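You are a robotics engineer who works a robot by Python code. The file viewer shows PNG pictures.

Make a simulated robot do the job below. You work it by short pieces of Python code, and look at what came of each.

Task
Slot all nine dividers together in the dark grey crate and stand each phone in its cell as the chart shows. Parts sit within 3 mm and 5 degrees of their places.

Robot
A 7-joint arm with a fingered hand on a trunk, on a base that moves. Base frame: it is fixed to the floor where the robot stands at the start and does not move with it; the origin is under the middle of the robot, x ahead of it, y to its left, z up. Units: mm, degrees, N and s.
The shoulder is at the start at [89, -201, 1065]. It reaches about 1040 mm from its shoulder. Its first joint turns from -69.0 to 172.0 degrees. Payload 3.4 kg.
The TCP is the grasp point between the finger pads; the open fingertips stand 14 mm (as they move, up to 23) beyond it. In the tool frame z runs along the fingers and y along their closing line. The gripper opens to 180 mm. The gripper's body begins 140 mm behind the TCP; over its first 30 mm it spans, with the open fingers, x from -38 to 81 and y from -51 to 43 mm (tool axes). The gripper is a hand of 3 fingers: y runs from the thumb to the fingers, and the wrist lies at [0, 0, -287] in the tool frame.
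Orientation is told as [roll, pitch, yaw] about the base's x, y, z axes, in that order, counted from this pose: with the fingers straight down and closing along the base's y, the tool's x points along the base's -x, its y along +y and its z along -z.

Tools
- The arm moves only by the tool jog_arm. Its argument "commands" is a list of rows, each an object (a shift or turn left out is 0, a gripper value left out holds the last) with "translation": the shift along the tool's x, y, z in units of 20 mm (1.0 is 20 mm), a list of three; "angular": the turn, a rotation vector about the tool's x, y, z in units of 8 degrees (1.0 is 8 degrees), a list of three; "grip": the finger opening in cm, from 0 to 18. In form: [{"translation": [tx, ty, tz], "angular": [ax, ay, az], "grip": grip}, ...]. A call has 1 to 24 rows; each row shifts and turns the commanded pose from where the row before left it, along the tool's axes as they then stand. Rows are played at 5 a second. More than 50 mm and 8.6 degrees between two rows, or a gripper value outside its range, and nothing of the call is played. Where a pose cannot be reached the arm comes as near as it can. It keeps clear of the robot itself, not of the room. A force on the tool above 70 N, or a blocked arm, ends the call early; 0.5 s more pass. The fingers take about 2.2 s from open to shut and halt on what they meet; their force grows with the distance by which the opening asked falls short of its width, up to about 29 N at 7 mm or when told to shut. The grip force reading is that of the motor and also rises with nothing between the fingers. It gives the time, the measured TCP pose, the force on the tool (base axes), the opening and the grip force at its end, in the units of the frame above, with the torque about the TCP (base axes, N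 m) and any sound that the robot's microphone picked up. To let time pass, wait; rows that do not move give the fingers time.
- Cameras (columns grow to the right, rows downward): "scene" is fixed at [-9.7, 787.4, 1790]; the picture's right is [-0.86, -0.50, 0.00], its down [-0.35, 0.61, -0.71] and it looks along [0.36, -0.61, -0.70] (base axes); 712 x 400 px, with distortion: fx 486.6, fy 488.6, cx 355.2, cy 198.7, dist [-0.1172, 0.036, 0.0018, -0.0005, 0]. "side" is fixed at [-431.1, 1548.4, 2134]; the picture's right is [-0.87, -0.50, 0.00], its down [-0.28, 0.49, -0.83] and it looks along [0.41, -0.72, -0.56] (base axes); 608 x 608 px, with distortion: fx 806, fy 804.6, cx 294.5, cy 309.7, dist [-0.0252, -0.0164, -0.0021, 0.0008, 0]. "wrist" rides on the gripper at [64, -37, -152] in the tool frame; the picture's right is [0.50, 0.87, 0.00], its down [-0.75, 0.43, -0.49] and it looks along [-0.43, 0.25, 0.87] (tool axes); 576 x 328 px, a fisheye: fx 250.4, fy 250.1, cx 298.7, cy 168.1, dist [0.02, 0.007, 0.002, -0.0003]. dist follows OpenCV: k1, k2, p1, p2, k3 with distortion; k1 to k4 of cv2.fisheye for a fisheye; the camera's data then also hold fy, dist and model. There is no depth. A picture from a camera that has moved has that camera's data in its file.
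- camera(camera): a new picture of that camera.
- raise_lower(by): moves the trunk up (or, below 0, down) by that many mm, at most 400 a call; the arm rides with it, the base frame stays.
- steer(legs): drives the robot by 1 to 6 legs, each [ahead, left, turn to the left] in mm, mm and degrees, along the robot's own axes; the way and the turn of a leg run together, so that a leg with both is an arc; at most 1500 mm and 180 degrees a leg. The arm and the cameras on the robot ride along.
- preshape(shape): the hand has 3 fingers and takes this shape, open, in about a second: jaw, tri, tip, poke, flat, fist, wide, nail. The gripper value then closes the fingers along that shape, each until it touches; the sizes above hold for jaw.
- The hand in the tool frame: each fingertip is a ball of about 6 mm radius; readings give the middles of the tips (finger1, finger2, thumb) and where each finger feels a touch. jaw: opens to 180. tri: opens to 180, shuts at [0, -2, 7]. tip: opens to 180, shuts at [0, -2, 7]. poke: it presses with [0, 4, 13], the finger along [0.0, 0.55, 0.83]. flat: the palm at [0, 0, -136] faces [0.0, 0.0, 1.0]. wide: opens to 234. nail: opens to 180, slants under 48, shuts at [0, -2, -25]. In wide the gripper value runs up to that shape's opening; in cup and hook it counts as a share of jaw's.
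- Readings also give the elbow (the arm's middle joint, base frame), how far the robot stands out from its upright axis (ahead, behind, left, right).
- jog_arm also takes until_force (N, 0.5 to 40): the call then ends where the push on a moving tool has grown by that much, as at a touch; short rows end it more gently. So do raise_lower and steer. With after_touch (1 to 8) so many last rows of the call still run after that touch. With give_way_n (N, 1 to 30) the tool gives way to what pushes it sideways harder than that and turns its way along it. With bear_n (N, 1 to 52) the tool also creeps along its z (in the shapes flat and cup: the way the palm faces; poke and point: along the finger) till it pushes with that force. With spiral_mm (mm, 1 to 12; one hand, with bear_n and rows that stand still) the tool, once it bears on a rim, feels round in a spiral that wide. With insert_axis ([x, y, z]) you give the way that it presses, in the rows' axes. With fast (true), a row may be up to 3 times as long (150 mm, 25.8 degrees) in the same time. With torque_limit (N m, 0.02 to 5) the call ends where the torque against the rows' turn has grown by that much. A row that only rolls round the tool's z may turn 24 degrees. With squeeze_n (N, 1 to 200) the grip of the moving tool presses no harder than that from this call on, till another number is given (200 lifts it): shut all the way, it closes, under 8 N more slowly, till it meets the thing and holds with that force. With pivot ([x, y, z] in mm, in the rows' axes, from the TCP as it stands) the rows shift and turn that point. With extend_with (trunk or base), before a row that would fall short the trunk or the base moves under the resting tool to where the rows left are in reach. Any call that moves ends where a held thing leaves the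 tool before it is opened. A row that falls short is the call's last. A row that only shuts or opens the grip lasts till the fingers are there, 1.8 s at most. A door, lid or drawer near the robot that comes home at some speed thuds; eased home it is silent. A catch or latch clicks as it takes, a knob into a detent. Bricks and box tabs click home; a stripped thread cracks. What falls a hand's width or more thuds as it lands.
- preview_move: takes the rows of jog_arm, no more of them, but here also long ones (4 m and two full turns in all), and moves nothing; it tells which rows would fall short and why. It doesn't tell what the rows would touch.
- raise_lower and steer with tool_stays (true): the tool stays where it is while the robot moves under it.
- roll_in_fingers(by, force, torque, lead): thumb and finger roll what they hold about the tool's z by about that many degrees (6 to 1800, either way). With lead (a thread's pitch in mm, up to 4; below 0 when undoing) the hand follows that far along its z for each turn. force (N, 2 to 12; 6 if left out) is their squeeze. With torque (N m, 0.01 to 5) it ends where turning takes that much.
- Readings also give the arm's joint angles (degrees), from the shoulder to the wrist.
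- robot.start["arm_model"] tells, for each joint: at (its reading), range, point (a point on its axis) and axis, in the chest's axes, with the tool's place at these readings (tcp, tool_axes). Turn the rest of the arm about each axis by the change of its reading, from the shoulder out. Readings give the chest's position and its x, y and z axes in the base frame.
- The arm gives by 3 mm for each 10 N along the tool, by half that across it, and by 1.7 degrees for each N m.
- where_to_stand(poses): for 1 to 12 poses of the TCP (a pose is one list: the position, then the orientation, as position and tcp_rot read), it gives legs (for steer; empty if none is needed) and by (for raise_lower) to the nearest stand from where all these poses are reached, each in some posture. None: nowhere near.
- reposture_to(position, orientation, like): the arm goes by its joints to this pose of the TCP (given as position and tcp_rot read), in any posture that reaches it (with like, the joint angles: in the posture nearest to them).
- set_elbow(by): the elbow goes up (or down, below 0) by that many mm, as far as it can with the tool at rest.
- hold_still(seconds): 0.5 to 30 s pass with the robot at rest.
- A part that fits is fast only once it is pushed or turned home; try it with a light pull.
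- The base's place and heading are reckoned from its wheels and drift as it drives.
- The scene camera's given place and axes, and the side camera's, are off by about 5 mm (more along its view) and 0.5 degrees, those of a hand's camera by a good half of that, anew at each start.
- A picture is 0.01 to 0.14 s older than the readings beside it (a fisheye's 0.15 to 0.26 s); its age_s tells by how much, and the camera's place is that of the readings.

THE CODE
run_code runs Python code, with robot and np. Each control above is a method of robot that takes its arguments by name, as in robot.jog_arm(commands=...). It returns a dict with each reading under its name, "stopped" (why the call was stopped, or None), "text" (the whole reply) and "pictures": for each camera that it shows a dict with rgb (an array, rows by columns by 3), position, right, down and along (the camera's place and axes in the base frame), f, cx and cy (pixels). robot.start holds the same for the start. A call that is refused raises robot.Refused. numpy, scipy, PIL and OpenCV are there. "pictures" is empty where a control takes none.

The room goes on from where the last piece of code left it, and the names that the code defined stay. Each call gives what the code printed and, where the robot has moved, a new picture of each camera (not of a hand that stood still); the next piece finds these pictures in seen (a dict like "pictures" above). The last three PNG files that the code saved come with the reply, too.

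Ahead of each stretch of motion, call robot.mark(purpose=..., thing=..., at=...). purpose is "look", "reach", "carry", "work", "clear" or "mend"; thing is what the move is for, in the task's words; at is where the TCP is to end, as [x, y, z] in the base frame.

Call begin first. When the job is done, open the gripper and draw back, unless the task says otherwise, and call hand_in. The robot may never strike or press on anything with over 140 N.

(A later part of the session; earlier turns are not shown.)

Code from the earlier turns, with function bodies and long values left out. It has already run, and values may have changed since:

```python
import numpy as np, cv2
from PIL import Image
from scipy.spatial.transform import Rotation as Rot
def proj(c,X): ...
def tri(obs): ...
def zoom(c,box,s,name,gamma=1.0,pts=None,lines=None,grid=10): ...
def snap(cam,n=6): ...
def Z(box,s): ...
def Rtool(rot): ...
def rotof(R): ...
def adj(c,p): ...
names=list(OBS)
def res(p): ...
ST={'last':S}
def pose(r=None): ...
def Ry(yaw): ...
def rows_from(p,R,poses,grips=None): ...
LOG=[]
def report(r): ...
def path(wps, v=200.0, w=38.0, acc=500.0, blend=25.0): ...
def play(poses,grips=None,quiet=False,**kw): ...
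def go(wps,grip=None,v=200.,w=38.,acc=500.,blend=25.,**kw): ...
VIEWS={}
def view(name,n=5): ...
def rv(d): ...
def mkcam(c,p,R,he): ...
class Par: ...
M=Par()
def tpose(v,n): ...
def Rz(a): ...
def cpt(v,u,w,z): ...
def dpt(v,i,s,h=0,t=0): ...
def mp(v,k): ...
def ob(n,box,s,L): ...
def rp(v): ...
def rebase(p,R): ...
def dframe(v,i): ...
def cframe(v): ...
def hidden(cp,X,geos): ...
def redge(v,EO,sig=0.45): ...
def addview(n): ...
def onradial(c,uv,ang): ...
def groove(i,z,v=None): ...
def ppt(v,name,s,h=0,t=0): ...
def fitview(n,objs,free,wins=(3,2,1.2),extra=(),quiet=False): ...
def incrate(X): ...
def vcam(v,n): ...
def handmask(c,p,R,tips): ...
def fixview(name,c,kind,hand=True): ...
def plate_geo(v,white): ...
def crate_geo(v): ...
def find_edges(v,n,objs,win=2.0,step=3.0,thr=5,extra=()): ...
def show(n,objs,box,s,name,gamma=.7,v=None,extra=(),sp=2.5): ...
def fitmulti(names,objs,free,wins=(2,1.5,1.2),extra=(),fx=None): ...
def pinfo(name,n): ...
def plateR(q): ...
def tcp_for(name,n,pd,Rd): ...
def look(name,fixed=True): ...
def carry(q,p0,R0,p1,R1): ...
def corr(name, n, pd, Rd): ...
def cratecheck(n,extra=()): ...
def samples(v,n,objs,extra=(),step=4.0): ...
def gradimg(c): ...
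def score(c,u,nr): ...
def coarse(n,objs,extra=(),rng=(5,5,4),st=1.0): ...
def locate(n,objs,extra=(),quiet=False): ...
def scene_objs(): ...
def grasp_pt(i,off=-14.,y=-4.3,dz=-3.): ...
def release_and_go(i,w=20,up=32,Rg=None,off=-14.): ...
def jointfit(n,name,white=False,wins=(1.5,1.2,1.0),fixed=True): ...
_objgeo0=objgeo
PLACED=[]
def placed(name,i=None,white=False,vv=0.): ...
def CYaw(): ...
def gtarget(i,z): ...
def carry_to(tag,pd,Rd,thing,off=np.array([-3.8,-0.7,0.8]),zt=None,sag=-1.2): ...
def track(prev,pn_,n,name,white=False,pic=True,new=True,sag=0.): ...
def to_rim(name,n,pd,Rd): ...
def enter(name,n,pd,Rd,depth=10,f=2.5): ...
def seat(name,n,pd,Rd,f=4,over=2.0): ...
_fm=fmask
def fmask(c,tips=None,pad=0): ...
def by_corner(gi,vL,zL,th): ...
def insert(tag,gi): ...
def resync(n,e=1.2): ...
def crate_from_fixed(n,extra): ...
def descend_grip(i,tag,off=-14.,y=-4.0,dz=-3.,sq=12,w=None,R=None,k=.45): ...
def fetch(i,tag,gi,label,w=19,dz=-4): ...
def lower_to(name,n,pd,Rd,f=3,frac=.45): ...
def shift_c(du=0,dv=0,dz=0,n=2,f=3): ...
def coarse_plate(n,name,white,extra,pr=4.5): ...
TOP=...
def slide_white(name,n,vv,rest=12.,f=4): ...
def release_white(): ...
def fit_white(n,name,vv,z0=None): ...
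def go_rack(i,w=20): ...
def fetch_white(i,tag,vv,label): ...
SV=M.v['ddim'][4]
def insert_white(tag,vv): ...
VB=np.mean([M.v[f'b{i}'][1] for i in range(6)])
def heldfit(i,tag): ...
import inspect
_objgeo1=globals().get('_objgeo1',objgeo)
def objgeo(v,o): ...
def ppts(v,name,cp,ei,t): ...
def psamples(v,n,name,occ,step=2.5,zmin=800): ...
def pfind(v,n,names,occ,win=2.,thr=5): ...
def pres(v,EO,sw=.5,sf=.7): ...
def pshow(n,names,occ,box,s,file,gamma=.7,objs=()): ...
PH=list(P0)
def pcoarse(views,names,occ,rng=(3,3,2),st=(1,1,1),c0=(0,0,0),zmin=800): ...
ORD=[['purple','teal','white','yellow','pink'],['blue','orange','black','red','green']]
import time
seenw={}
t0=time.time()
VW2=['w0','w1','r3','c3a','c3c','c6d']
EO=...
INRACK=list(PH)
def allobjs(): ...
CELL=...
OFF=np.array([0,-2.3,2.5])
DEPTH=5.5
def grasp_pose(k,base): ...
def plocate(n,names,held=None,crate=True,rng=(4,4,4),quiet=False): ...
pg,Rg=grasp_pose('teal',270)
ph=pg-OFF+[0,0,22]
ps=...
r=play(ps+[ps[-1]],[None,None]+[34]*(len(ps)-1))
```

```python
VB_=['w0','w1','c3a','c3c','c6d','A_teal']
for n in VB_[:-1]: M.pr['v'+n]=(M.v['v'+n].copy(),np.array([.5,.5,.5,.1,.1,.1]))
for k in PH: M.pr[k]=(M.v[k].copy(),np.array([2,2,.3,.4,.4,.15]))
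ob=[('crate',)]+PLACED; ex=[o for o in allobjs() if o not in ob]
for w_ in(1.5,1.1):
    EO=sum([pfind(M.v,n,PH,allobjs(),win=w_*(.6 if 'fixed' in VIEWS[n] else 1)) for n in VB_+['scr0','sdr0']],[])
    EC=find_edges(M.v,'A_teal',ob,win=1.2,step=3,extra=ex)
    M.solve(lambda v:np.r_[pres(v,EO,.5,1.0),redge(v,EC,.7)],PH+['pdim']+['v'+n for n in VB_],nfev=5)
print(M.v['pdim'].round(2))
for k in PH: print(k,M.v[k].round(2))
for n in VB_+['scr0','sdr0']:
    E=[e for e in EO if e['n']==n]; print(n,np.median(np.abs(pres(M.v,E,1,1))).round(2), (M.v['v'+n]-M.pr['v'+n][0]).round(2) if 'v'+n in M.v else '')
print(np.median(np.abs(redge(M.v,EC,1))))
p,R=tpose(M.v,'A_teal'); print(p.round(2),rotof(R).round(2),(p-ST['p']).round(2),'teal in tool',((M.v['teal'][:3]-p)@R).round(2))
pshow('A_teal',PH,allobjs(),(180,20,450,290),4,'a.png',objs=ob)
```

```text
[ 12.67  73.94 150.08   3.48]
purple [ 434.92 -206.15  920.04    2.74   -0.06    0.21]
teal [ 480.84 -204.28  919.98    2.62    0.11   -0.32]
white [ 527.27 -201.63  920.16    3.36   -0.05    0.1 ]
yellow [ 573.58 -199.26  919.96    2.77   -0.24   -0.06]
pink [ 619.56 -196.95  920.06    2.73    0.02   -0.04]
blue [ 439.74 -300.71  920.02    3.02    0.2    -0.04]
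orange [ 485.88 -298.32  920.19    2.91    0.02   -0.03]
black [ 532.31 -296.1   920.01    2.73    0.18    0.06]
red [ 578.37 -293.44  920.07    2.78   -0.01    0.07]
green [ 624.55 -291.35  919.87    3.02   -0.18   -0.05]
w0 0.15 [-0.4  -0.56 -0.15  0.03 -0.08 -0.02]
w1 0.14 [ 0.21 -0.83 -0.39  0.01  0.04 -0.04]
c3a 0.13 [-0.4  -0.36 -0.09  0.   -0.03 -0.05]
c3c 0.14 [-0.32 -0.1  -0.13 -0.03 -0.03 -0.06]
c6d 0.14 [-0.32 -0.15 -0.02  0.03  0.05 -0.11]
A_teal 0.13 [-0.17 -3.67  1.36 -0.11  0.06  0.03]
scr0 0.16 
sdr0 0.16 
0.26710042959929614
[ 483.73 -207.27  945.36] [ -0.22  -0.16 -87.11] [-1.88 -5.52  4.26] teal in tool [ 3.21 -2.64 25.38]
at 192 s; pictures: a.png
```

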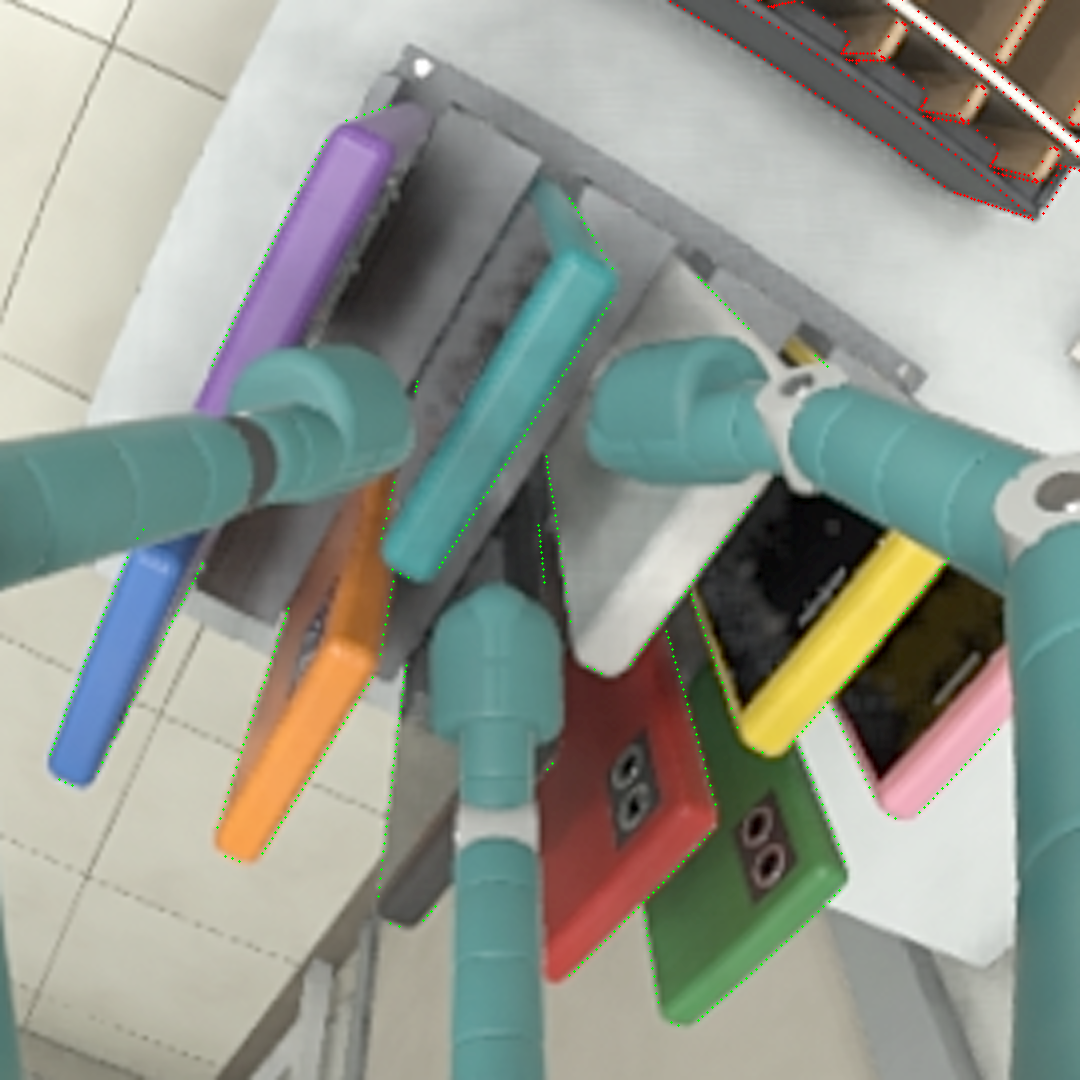

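```python
def intool(k,n): p,R=tpose(M.v,n); return ((M.v[k][:3]-p)@R).round(2)
def descend(k,n,base):
    p,R=tpose(M.v,n); c=VIEWS[n]; pg,Rg=grasp_pose(k,base); pn=pg+(c['cp']-p); Rn=ST['R']
    mid=pn.copy(); mid[2]=ST['p'][2]-8
    robot.mark(purpose='reach',thing=k+' phone',at=pg.round(1).tolist())
    ps=path([(mid,Rn),(pn,Rn)],v=25,acc=100,blend=2)
    return play(ps+[ps[-1]],until_force=3)
r=descend('teal','A_teal',270)
look('G_teal',fixed=False); plocate('G_teal',PH,crate=False); print(intool('teal','G_teal'),r['fingertips'])
pshow('G_teal',PH,allobjs(),(180,20,450,290),4,'a.png')
```

```text
t 193.7 pos [485.8, -201.2, 920.6] rot [-0.3, -0.1, -87.1] | meas-cmd [-1.1 -2.6  3.4] [-0.11  0.29  0.09] | F [-0.6, 0.9, 0.3] T [0.01, -0.02, 0.06] w 33.9 ff 0.0 stop None
{'purple': (32, 35, 0.14), 'teal': (44, 46, 0.21), 'white': (49, 49, 0.19), 'yellow': (43, 43, 0.08), 'pink': (20, 20, 0.11), 'blue': (49, 50, 0.09), 'orange': (56, 56, 0.17), 'black': (37, 40, 0.23), 'red': (37, 38, 0.26), 'green': (41, 41, 0.1)} crate None
G_teal tcp [ 485.47 -204.2   919.94] [ -0.14  -0.18 -87.08] true-cmd [-1.45 -5.63  2.72] [-0.19  0.13  0.11] true-meas [-0.33 -3.   -0.66]
[ 0.16 -4.63 -0.03] [[20.6, 12.2, 7.3], [-20.0, 12.3, 7.2], [0.8, -23.3, 6.9]]
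at 194 s; pictures: scene, wrist, side, a.png
```

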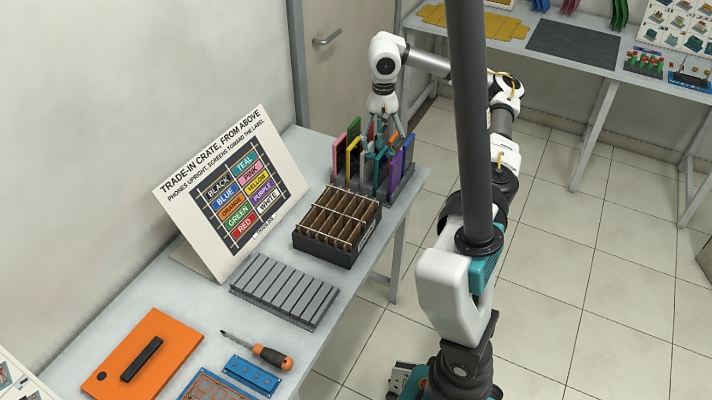

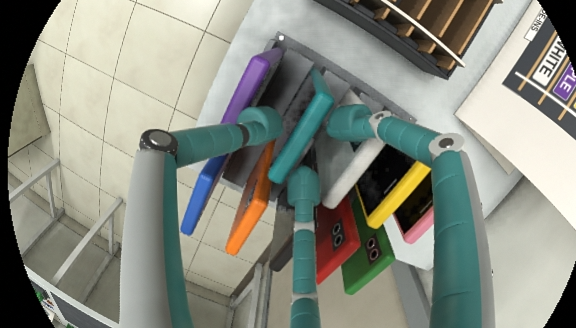

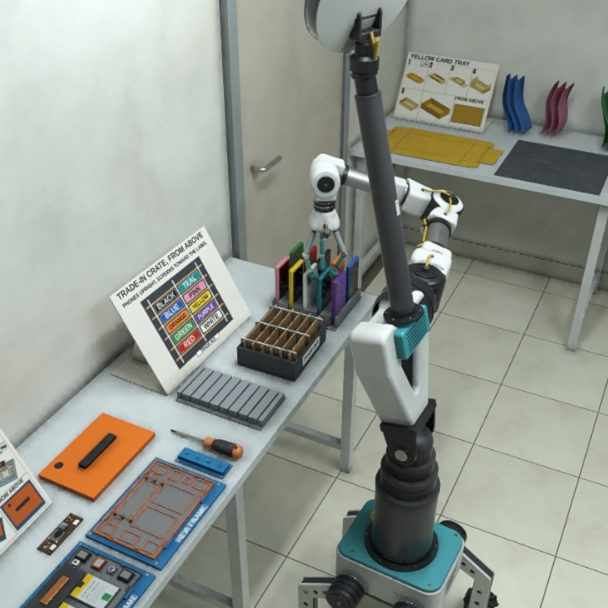

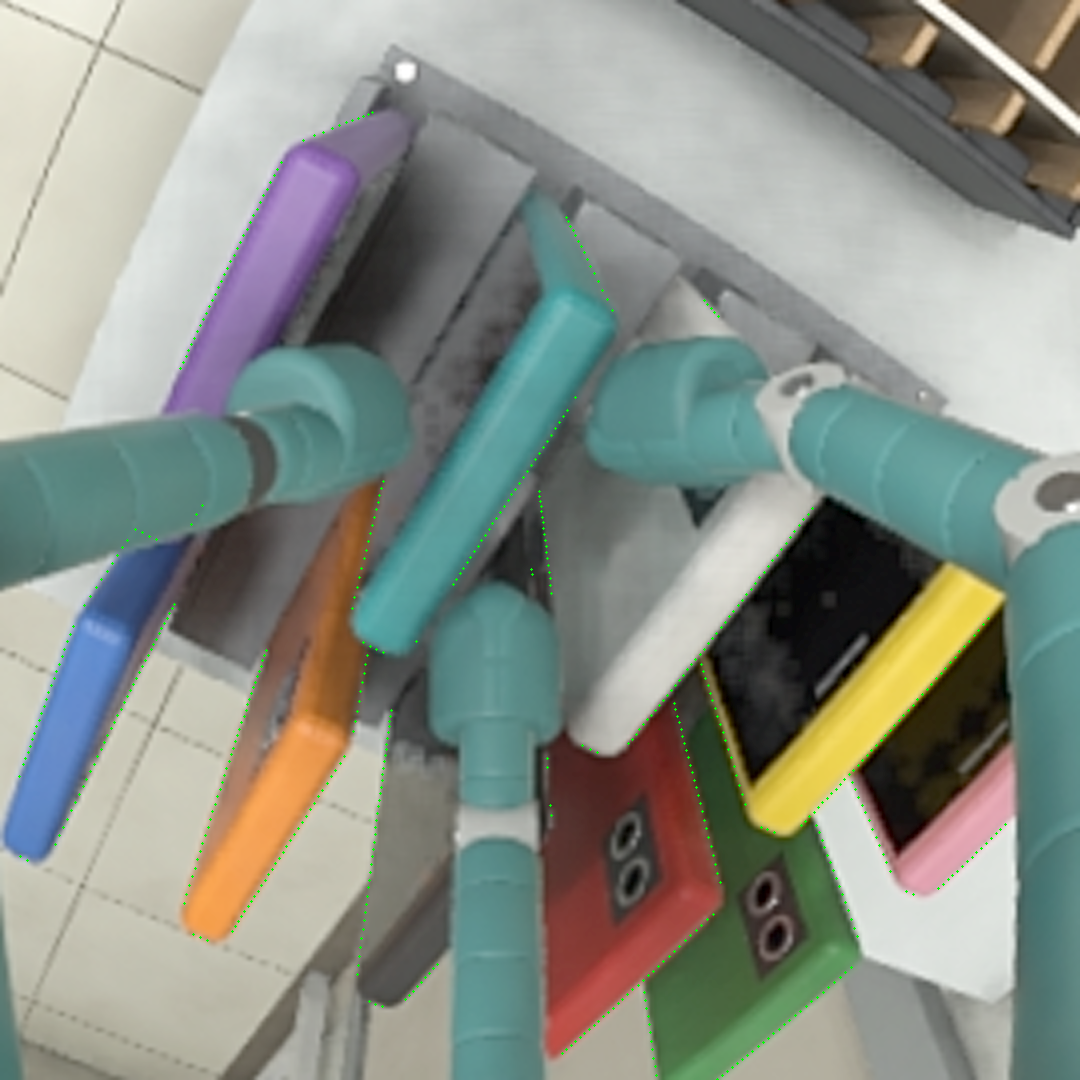

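```python
def pfit(views,k,sig=(2,1,.7,1.5,1.5,1),wins=(2,1.4,1.1),quiet=False):
    M.pr[k]=(M.v[k].copy(),np.array(sig,float))
    for w_ in wins:
        EO=sum([pfind(M.v,n,[k],allobjs(),win=w_*(.6 if 'fixed' in VIEWS[n] else 1)) for n in views],[])
        M.solve(lambda v:pres(v,EO,.5,.8),[k],nfev=8)
    if not quiet: print(k,M.v[k].round(2),'sd',M.sd[k].round(2),{e['n']:(len(e['t']),e['tot'],float(np.median(np.abs(pres(M.v,[e],1,1))).round(2))) for e in EO})
def grip(k,sq=14):
    p,R=ST['p'],ST['R']; r=play([(p,R)]*2,[0,0],squeeze_n=sq); print(r['fingertips'],r['touch']); return r
r=grip('teal')
look('H_teal'); plocate('H_teal',[k for k in PH if k!='teal'],crate=False); pfit(['H_teal','scH_teal','sdH_teal'],'teal'); print(intool('teal','H_teal'))
pshow('H_teal',PH,allobjs(),(180,20,450,290),4,'a.png')
```

```text
t 195.8 pos [486.8, -199.7, 919.6] rot [-0.3, -0.1, -87.2] | meas-cmd [-0.1 -1.1  2.4] [-0.11  0.29 -0.01] | F [-1.1, -0.8, -0.6] T [0.01, 0.02, -0.06] w 13.8 ff 13.9 stop None
[[6.0, 5.0, 5.2], [-1.8, 5.3, 5.5], [-0.4, -15.1, 6.6]] [[4.6, 3.8, 5.2], [-1.3, 2.2, 5.5], [0.3, -11.9, 6.6]]
{'purple': (31, 31, 0.1), 'white': (48, 48, 0.13), 'yellow': (40, 42, 0.11), 'pink': (13, 16, 0.08), 'blue': (38, 40, 0.12), 'orange': (56, 56, 0.12), 'black': (34, 35, 0.22), 'red': (38, 38, 0.27), 'green': (41, 41, 0.08)} crate None
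H_teal tcp [ 485.4  -203.66  918.65] [ -0.19  -0.23 -87.1 ] true-cmd [-1.52 -5.09  1.43] [-0.24  0.18  0.08] true-meas [-1.4  -3.96 -0.95]
teal [ 480.15 -203.63  919.84    3.93    0.36   -0.1 ] sd [0.22 0.32 0.48 0.27 0.41 0.37] {'H_teal': (22, 22, 0.21), 'scH_teal': (29, 33, 0.29), 'sdH_teal': (28, 36, 0.24)}
[ 0.29 -5.25 -1.17]
at 196 s; pictures: scene, wrist, side, a.png
```

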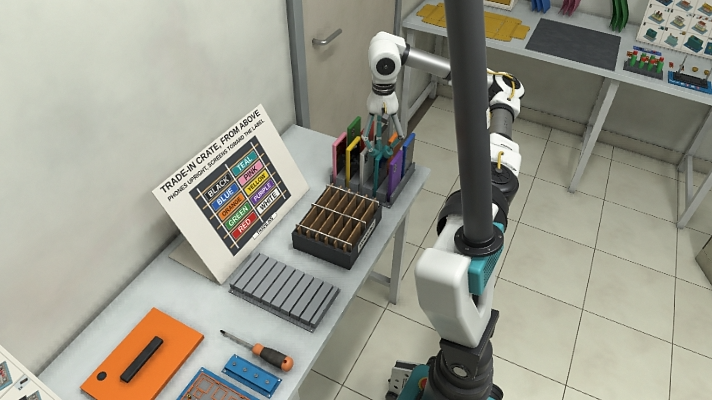

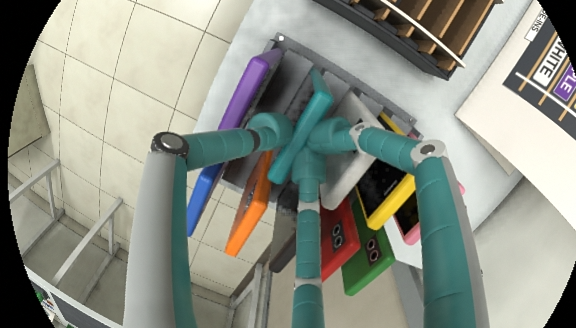

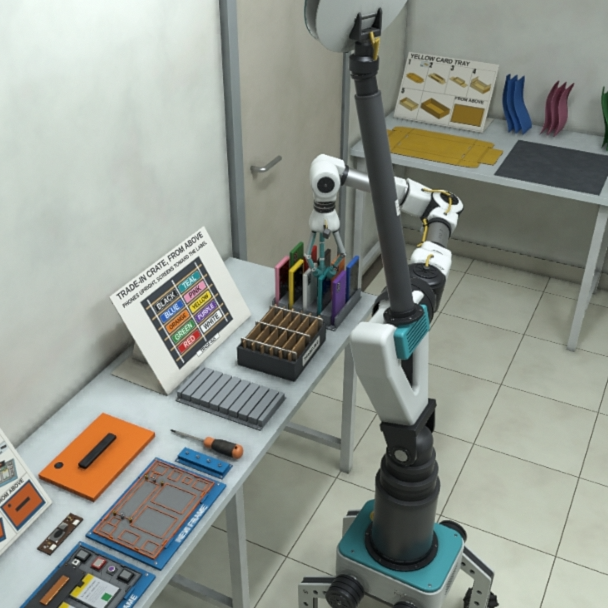

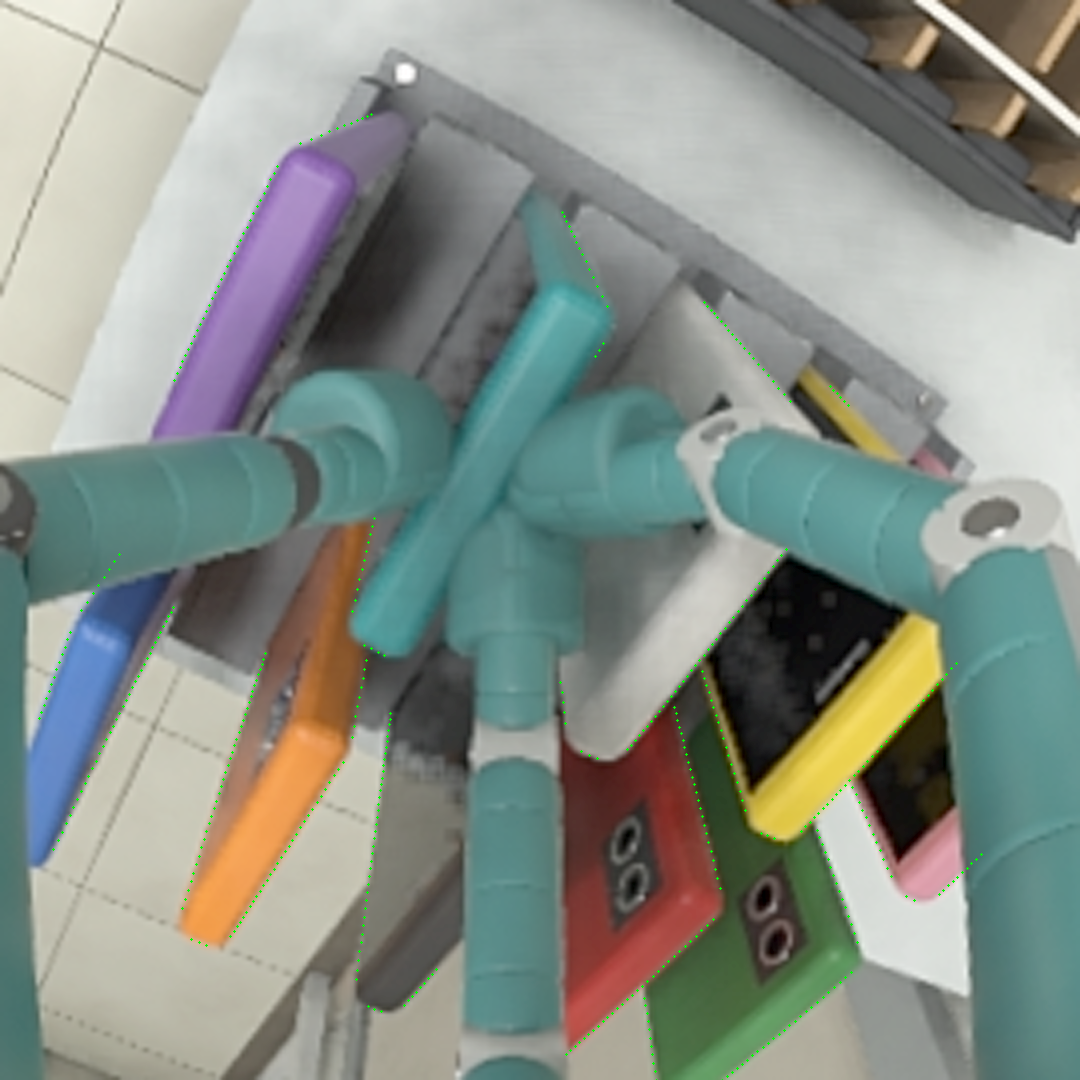

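```python
PIT=27.23; FLOOR=768.8; OFFC=np.array([-.5,-3.5,2.5])
def cell_top(k,zb,du=0,dv=0):
    i,j=CELL[k]; return cpt(M.v,i*PIT+du,VB+j*SV/2+dv,zb+M.v['pdim'][2])
def pbox(q,m=0):
    T,W,Hh,r=M.v['pdim']; g=np.array([[a*T/2,b*W/2,-c*Hh] for a in(-1,1) for b in np.linspace(-1,1,13) for c in np.linspace(0,1,26)])
    return g@plateR(q).T+q[:3]
def clearance(k,n,ps,off):
    # least distance of the held phone from the other phones and from the crate's block, along commanded poses
    p0,R0=tpose(M.v,n); out=[]; T,W,Hh,r=M.v['pdim']; prev=(ST['p'],ST['R']); oc,Rc=cframe(M.v)
    for p,R in ps:
        row=[]
        for s in(.33,.66,1):
            pp=prev[0]*(1-s)+p*s; RR=Rot.from_matrix([prev[1],R]).mean([1-s+1e-9,s]).as_matrix()
            X=pbox(carry(M.v[k],p0,R0,pp+off,RR)); d=[]
            for o in PH:
                if o!=k: L=(X-M.v[o][:3])@plateR(M.v[o])+[0,0,Hh/2]; d.append(np.linalg.norm(np.maximum(np.abs(L)-[T/2,W/2,Hh/2],0),axis=1).min())
            L=(X-oc)@Rc; row.append((min(d),np.linalg.norm(np.maximum(np.c_[np.abs(L[:,:2])-[89,105],L[:,2]-21.7],0),axis=1).min()))
        out.append(np.min(row,0)); prev=(p,R)
    return np.array(out)
k='teal'; n='H_teal'; p0,R0=tpose(M.v,n); R1=Ry(CYaw()+270-.5); top=cell_top(k,TOP+14); p1=top-R1@intool(k,n)-OFFC
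s=ST['p']; a=s+[0,0,103]; b=a+Rz(2.9)@[0,95,6]
ps=path([(s+[0,0,40],ST['R']),(a,ST['R']),(b,ST['R']),(p1+[0,0,14],R1),(p1,R1)],v=130,acc=180,blend=20)
print(len(ps)); print(np.c_[np.array([p for p,R in ps]),clearance(k,n,ps,OFFC)].round(0))
```

```text
24
[[ 487. -199.  921.   22.   66.]
 [ 487. -199.  931.   22.   66.]
 [ 487. -199.  947.   23.   66.]
 [ 487. -199.  970.   23.   66.]
 [ 487. -199.  995.   23.   66.]
 [ 487. -193. 1015.   25.   64.]
 [ 486. -174. 1022.   32.   49.]
 [ 484. -149. 1023.   32.   33.]
 [ 483. -124. 1025.   32.   30.]
 [ 484. -105. 1026.   33.   31.]
 [ 490.  -96. 1026.   40.   31.]
 [ 496.  -90. 1026.   44.   31.]
 [ 502.  -84. 1025.   48.   30.]
 [ 509.  -78. 1025.   53.   30.]
 [ 515.  -71. 1025.   60.   29.]
 [ 522.  -65. 1025.   67.   29.]
 [ 528.  -59. 1024.   74.   29.]
 [ 534.  -53. 1024.   83.   29.]
 [ 541.  -46. 1024.   92.   28.]
 [ 547.  -40. 1023.  102.   28.]
 [ 553.  -35. 1023.  111.   27.]
 [ 556.  -31. 1019.  119.   24.]
 [ 557.  -30. 1012.  124.   17.]
 [ 557.  -30. 1009.  124.   14.]]
at 196 s; pictures: none, as the robot has not moved
```

```python
print(CYaw(), rotof(R1))
def cyaw(): return M.v['crate'][2]
R1=Ry(cyaw()+270-.5); p1=top-R1@intool(k,n)-OFFC
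ps=path([(s+[0,0,40],ST['R']),(a,ST['R']),(b,ST['R']),(p1+[0,0,14],R1),(p1,R1)],v=130,acc=180,blend=20)
print(len(ps)); print(np.c_[np.array([p for p,R in ps]),[rotof(R)[2] for p,R in ps],clearance(k,n,ps,OFFC)].round(0))
print(robot.preview_move(commands=rows_from(ST['p'],ST['R'],ps))['text'])
```

```text
4.590809092407844 [  0.           0.         -85.90919091]
24
[[ 487. -199.  921.   -0.   22.   66.]
 [ 487. -199.  931.   -0.   22.   66.]
 [ 487. -199.  947.   -0.   23.   66.]
 [ 487. -199.  970.   -0.   23.   66.]
 [ 487. -199.  995.   -0.   23.   66.]
 [ 487. -193. 1015.   -0.   25.   64.]
 [ 486. -174. 1022.   -0.   32.   49.]
 [ 484. -149. 1023.   -0.   32.   33.]
 [ 483. -124. 1025.   -0.   32.   30.]
 [ 484. -105. 1026.   -2.   33.   31.]
 [ 490.  -96. 1026.   -9.   40.   31.]
 [ 496.  -90. 1026.  -16.   44.   31.]
 [ 502.  -84. 1025.  -23.   48.   30.]
 [ 509.  -78. 1025.  -31.   53.   30.]
 [ 515.  -71. 1025.  -38.   60.   29.]
 [ 522.  -65. 1025.  -45.   67.   29.]
 [ 528.  -59. 1024.  -53.   74.   29.]
 [ 534.  -53. 1024.  -60.   83.   29.]
 [ 541.  -46. 1024.  -67.   92.   28.]
 [ 547.  -40. 1023.  -75.  102.   28.]
 [ 553.  -35. 1023.  -81.  111.   27.]
 [ 556.  -31. 1019.  -85.  119.   24.]
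 [ 557.  -30. 1012.  -86.  124.   17.]
 [ 557.  -30. 1009.  -86.  124.   14.]]
every row is in reach
fingertips at the last pose, as now bent (base frame): [[563.0, -36.0, 1006.0], [555.0, -37.0, 1006.0], [554.0, -17.0, 1005.0]]
at 196 s; pictures: scene, wrist, side
```

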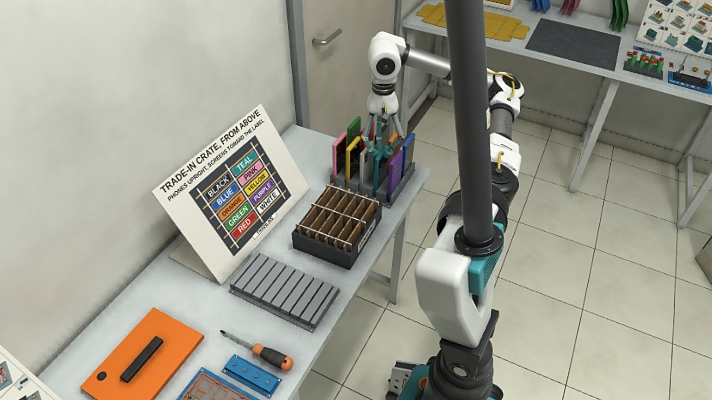

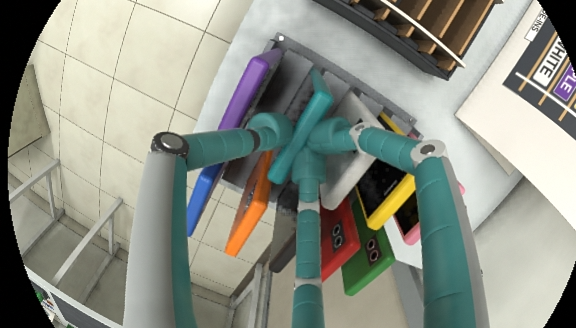

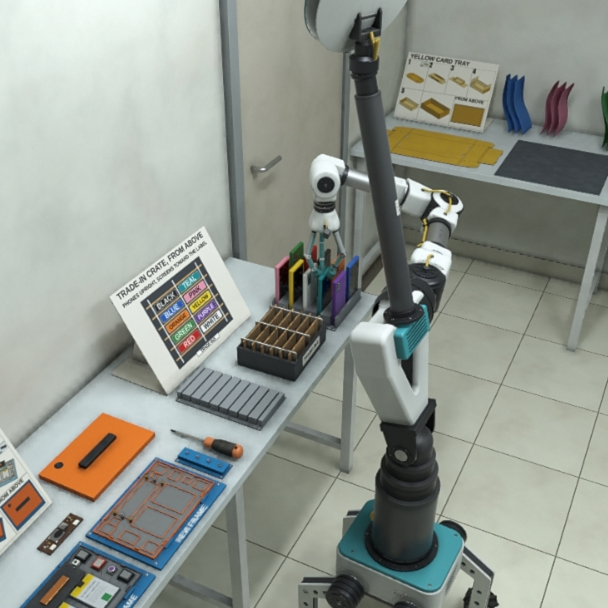

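```python
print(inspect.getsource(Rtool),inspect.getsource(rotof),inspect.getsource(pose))
R0=np.diag([-1.,1,-1])
import types,builtins
used=set()
for f in [path,play,go,rows_from,report,pose,Rtool,rotof,look,view,snap,fixview,handmask,_fm,fmask,mkcam,vcam,tpose,adj,proj,objgeo,_objgeo1,_objgeo0,plate_geo,find_edges,redge,samples,score,coarse,locate,crate_from_fixed,carry,show,zoom,incrate,cpt,cframe,gradimg,jointfit,fitview,fitmulti]:
    def names(co):
        s_=set(co.co_names)
        for c_ in co.co_consts:
            if isinstance(c_,types.CodeType): s_|=names(c_)
        return s_
    used|={x for x in names(f.__code__) if x in globals() and not callable(globals()[x]) and not isinstance(globals()[x],types.ModuleType)}
print(used); print(rotof(ST['R']),rotof(pose()[1]))
```

```text
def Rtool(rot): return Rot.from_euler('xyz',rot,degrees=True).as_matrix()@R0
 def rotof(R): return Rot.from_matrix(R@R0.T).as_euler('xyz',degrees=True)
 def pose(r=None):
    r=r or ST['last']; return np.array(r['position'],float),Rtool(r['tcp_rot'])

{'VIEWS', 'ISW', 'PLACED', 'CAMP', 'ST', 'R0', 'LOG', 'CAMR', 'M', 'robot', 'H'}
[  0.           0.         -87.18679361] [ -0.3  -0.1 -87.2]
at 196 s; pictures: none, as the robot has not moved
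```

```python
def over_cell(k,n,base,zb):
    pt,Rt=tpose(M.v,n); dy=(M.v[k][3]-rotof(Rt)[2]+45)%90-45
    R1=Ry(cyaw()+base-.6*dy); return cell_top(k,zb)-R1@intool(k,n)-OFFC,R1
def table(k,n,ps): 
    c=clearance(k,n,ps,OFFC); print(np.c_[np.array([p for p,R in ps]),[rotof(R)[2]%360 for p,R in ps],c].round(0).astype(int)); return c
def plan_inner(k,n,base,zb=TOP+14):
    p1,R1=over_cell(k,n,base,zb); s=ST['p']; a=s+[0,0,103]; b=a+Rz(2.9)@[0,95,6]
    return path([(s+[0,0,40],ST['R']),(a,ST['R']),(b,ST['R']),(p1+[0,0,14],R1),(p1,R1)],v=130,acc=180,blend=20)
ps=plan_inner('teal','H_teal',270); c=table('teal','H_teal',ps)
assert c.min()>10 and all(abs(rotof(R)[2]+86.5)<2 for p,R in ps)
robot.mark(purpose='carry',thing='teal phone',at=ps[-1][0].round(1).tolist())
r=play(ps+[ps[-1]]*2); print(r['fingertips'],r['joint angles'])
```

```text
[[ 487 -199  920  273   22   66]
 [ 487 -199  930  273   22   66]
 [ 487 -199  946  273   23   66]
 [ 487 -199  969  273   23   66]
 [ 487 -199  993  273   23   66]
 [ 487 -194 1014  273   25   64]
 [ 486 -176 1022  273   32   51]
 [ 485 -152 1023  273   32   34]
 [ 483 -127 1025  273   32   30]
 [ 487 -105 1026  273   31   30]
 [ 500  -86 1025  273   37   30]
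 [ 518  -69 1025  273   47   30]
 [ 535  -51 1024  274   63   29]
 [ 551  -36 1023  274   78   28]
 [ 560  -27 1019  274   91   24]
 [ 562  -25 1012  274   97   17]
 [ 562  -25 1009  274   98   14]]
t 200.5 pos [559.4, -26.4, 1011.7] rot [-0.1, 0.2, -86.2] | meas-cmd [-2.7 -1.2  2.7] [ 0.19  0.11 -0.17] | F [0.8, 0.3, -2.1] T [0.03, -0.02, 0.02] w 13.3 ff 13.5 stop None
[[7.3, 2.9, 5.4], [-1.5, 3.0, 5.6], [-0.3, -17.8, 7.1]] [137.0, 50.1, -99.8, 98.1, -66.6, 103.0, -134.8]
at 200 s; pictures: scene, wrist, side
```

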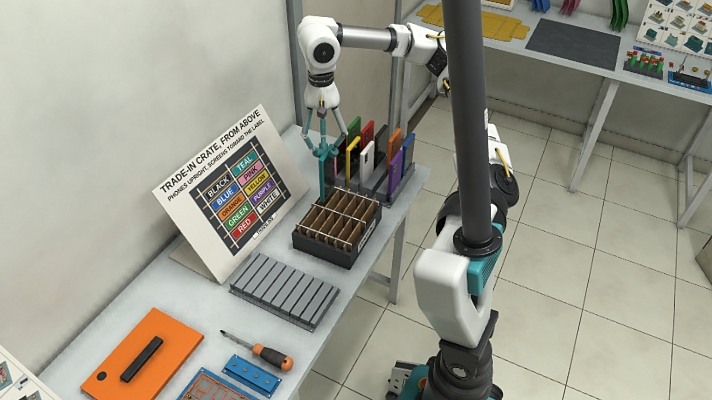

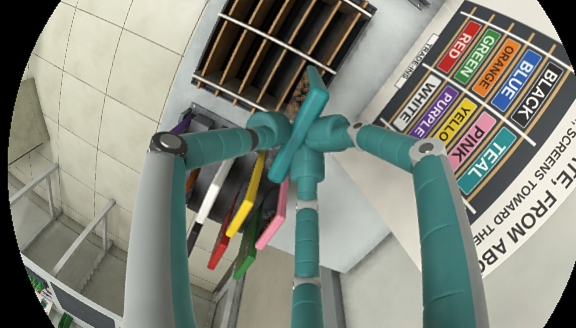

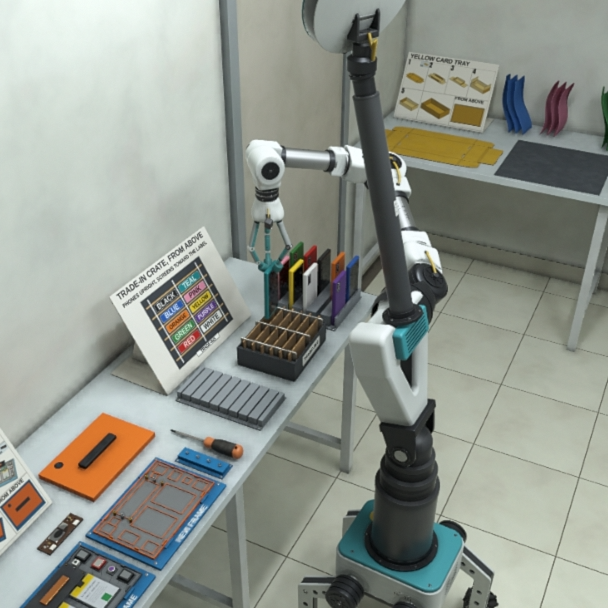

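```python
def tipmid(n): t=VIEWS[n]['tips']; return np.array([0,((t[0,1]+t[1,1])/2+t[2,1])/2,0])
def pbot(k): return M.v[k][:3]-plateR(M.v[k])[:,2]*M.v['pdim'][2]
def cellerr(k):
    i,j=CELL[k]; c0=np.array([i*PIT,VB+j*SV/2,0]); b=incrate(pbot(k))-c0; t=incrate(M.v[k][:3])-c0; b[2]=pbot(k)[2]; t[2]=M.v[k][2]
    return b.round(2),t.round(2),round(float((M.v[k][3]-cyaw()+90)%180-90),2)
def psearch(views,k,dirs):
    # coordinate search over shifts and tilts, by edge strength
    for it in range(2):
        for grp in dirs:
            S=[(VIEWS[n],)+psamples(M.v,n,k,allobjs(),step=2.5 if 'fixed' not in VIEWS[n] else 1.5) for n in views]; q0=M.v[k].copy(); best=[]
            for dq in grp:
                v=dict(M.v); v[k]=q0+dq
                best.append((sum(score(c,proj(cam,ppts(v,k,cam['position'],ei,ts)[0]),nr)*len(ei) for c,ei,ts,X,u,nr,cam in S if len(ei))*(1-.0015*(dq**2).sum()),tuple(dq)))
            M.v[k]=q0+np.array(max(best)[1])
DIRS=[[np.array([a,0,0,0,0,b]) for a in np.arange(-3,3.1,.75) for b in np.arange(-3,3.1,.5)],[np.array([0,a,0,0,b,0]) for a in np.arange(-2,2.1,1) for b in np.arange(-3,3.1,.75)],[np.array([0,0,a,b,0,0]) for a in np.arange(-2,2.1,1) for b in np.arange(-3,3.1,1)]]
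def locate_all(n,k):
    occ=allobjs(); ob=[('crate',)]+PLACED; ex=[o for o in occ if o not in ob]; oth=[x for x in PH if x!=k]
    M.v['v'+n]=np.zeros(6); M.v['v'+n][:3]=coarse(n,ob,ex,rng=(4,5,4))
    M.pr['crate']=(M.v['crate'].copy(),np.array([.7,.7,.3,.01,.01]))
    for w_ in(1.6,1.2,1.0):
        EC=find_edges(M.v,n,ob,win=min(w_,1.3),step=2.5,extra=ex); EP=pfind(M.v,n,[x for x in oth if x in INRACK],occ,win=w_)
        EF=sum([find_edges(M.v,f+n,ob,win=w_*.7,step=2.0,extra=ex) for f in('sc','sd') if f+n in VIEWS],[])
        M.solve(lambda v:np.r_[pres(v,EP,1.0),redge(v,EC,.5),redge(v,EF,1.) if EF else []],['v'+n,'crate'],nfev=6)
    p,R=tpose(M.v,n); c=VIEWS[n]
    print(n,'edges',sum(len(e['t']) for e in EC),np.median(np.abs(redge(M.v,EC,1))).round(2),'rack',np.median(np.abs(pres(M.v,EP,1,1))).round(2) if EP else None,'tcp',p.round(2),rotof(R).round(2),'true-cmd',(p-c['cp']).round(2),'crate',M.v['crate'][:3].round(2))
def ptrack(prev,n,k,pic=True,search=True):
    look(n); q=M.v[k].copy(); pp,Rp=tpose(M.v,prev); M.v[k]=carry(q,pp,Rp,*tpose(M.v,n))
    locate_all(n,k); p,R=tpose(M.v,n); M.v[k]=carry(q,pp,Rp,p,R); M.v[k][:3]+=R@(tipmid(n)-tipmid(prev))*.8; q1=M.v[k].copy()
    vs=[n,'sc'+n,'sd'+n]
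    if search: psearch(vs,k,DIRS)
    pfit(vs,k,sig=(2,1.5,1,2,1.5,1.5),wins=(1.6,1.2,1.0))
    print('change in hand',(M.v[k]-q1).round(2),'in tool',intool(k,n),'| cell error bottom, top, yaw',*cellerr(k))
    if pic: ppics(n,[k])
def ppics(n,ks):
    pshow(n,ks,allobjs(),(180,0,440,230),4,'a.png',.6,objs=[('crate',)]+PLACED)
    ims=[]
    for f,hw,s_ in(('sc',45,6),('sd',45,6)):
        u=proj(vcam(M.v,f+n),M.v[ks[0]][:3]-[0,0,80])[0].astype(int); pshow(f+n,ks,allobjs(),(u[0]-hw,u[1]-60,u[0]+hw,u[1]+60),s_,'t.png'); ims.append(np.array(Image.open('t.png')))
    Image.fromarray(np.hstack(ims)).save('b.png')
INRACK.remove('teal'); ptrack('H_teal','C_teal','teal')
```

```text
C_teal edges 970 0.12 rack 0.2 tcp [ 560.73  -28.75 1011.83] [ -0.05   0.18 -86.13] true-cmd [-1.34 -3.59  2.84] crate [498.47  10.01   4.61]
teal [ 552.33  -28.31 1012.92    4.61    1.73    1.23] sd [0.18 0.28 0.54 0.19 0.21 0.08] {'C_teal': (46, 50, 0.13), 'scC_teal': (33, 58, 0.32), 'sdC_teal': (49, 58, 0.17)}
change in hand [-1.19  0.64 -0.09 -0.29  0.96  1.48] in tool [ 1.01 -8.35 -1.08] | cell error bottom, top, yaw [ -7.07   4.88 862.94] [  -3.85    0.34 1012.92] 0.0
at 200 s; pictures: a.png, t.png, b.png
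```

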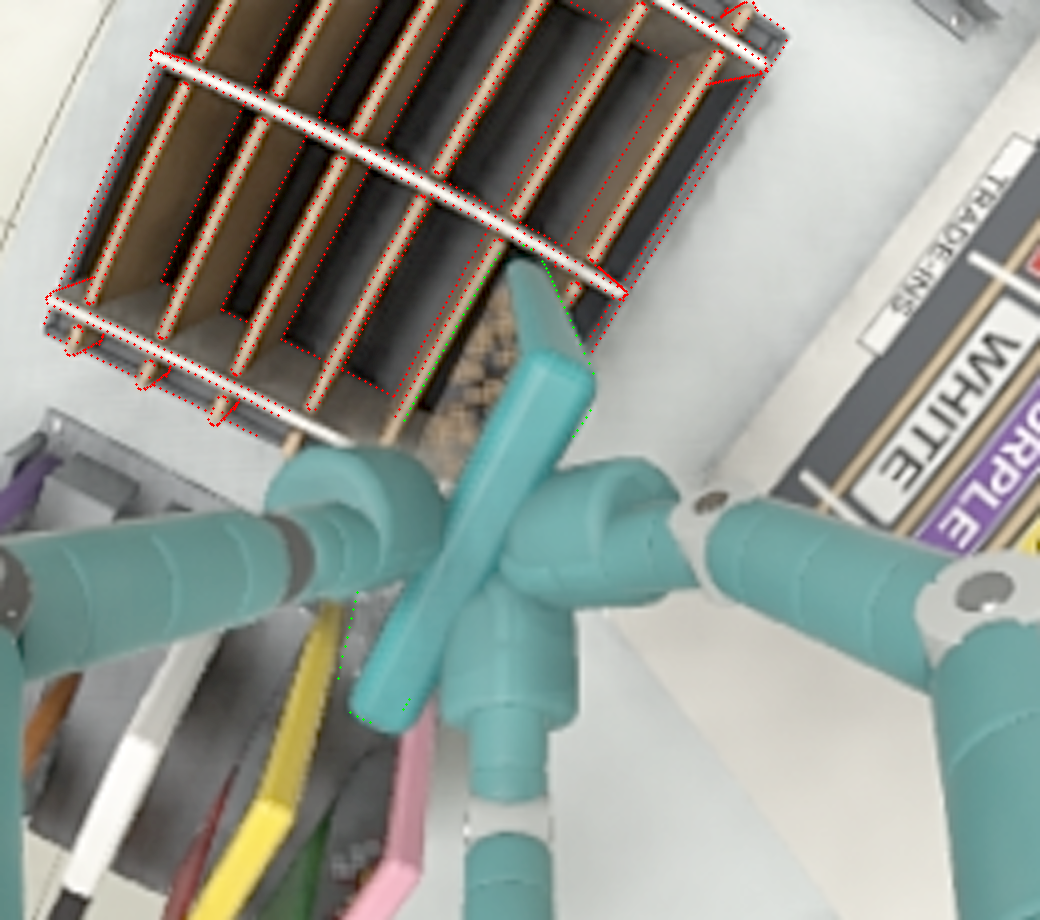

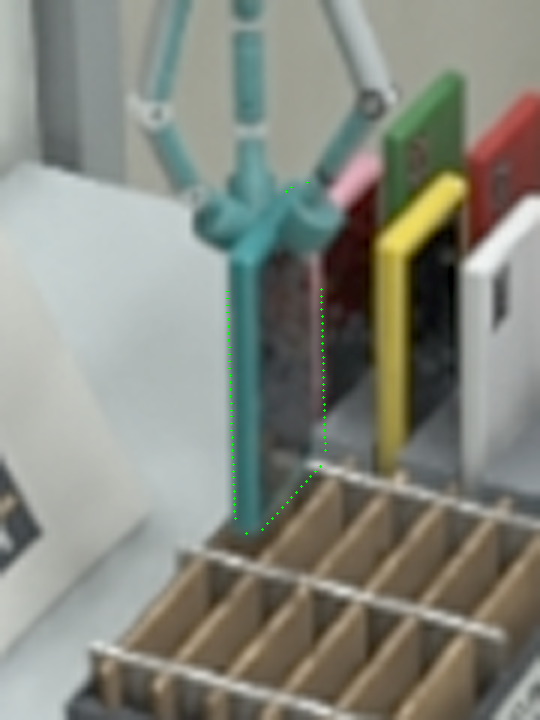

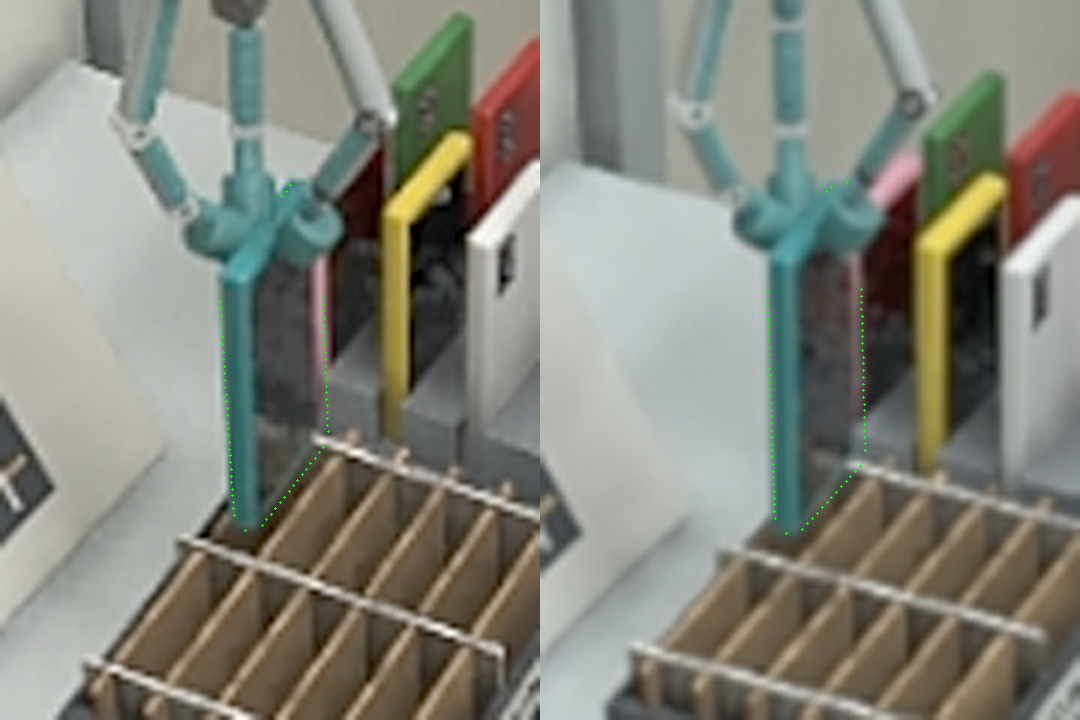

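```python
def ptarget(k,zb,du=0,dv=0):
    yaw=cyaw()+180*round((M.v[k][3]-cyaw())/180); return cell_top(k,zb,du,dv),Rz(yaw)
def lower_in(k,n,zb=FLOOR+12,du=0,dv=0,f=3):
    pn,Rn=corr(k,n,*ptarget(k,zb,du,dv)); mid=pn.copy(); mid[2]=ST['p'][2]-4
    robot.mark(purpose='carry',thing=k+' phone into its cell',at=pn.round(1).tolist())
    ps=path([(mid,Rn),(pn,Rn)],v=25,w=7,acc=70,blend=2)
    return play(ps+[ps[-1]],until_force=f)
r=lower_in('teal','C_teal'); print(r['fingertips'])
ptrack('C_teal','D_teal','teal',search=False)
```

```text
t 202.2 pos [563.9, -26.1, 1001.0] rot [1.3, -1.7, -86.2] | meas-cmd [-2.1 -0.9 73.8] [ 0.02 -0.05 -0.15] | F [-0.8, 0.0, -0.4] T [-0.01, 0.0, 0.01] w 13.5 ff 14.4 stop stopped in row 6: the force on the tool changed by as much as was asked; the commanded pose now lies on the row's line, as far along as the tool got
[[7.3, 2.9, 5.4], [-1.5, 3.0, 5.6], [-0.3, -17.8, 7.1]]
D_teal edges 935 0.13 rack 0.23 tcp [ 565.56  -28.39 1000.77] [  1.29  -1.75 -86.16] true-cmd [-0.4  -3.17 73.6 ] crate [498.43  10.11   4.56]
teal [ 556.53  -27.79 1001.73    4.41   -0.33   -0.51] sd [0.23 0.32 0.57 0.34 0.29 0.2 ] {'D_teal': (22, 51, 0.16), 'scD_teal': (38, 55, 0.24), 'sdD_teal': (32, 56, 0.14)}
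change in hand [-0.62  0.13  0.1  -0.19 -0.11 -0.43] in tool [ 1.18 -8.95 -1.2 ] | cell error bottom, top, yaw [  1.78  -0.39 851.66] [   0.44    0.48 1001.73] -0.15
at 202 s; pictures: scene, wrist, side, a.png, t.png, b.png
```

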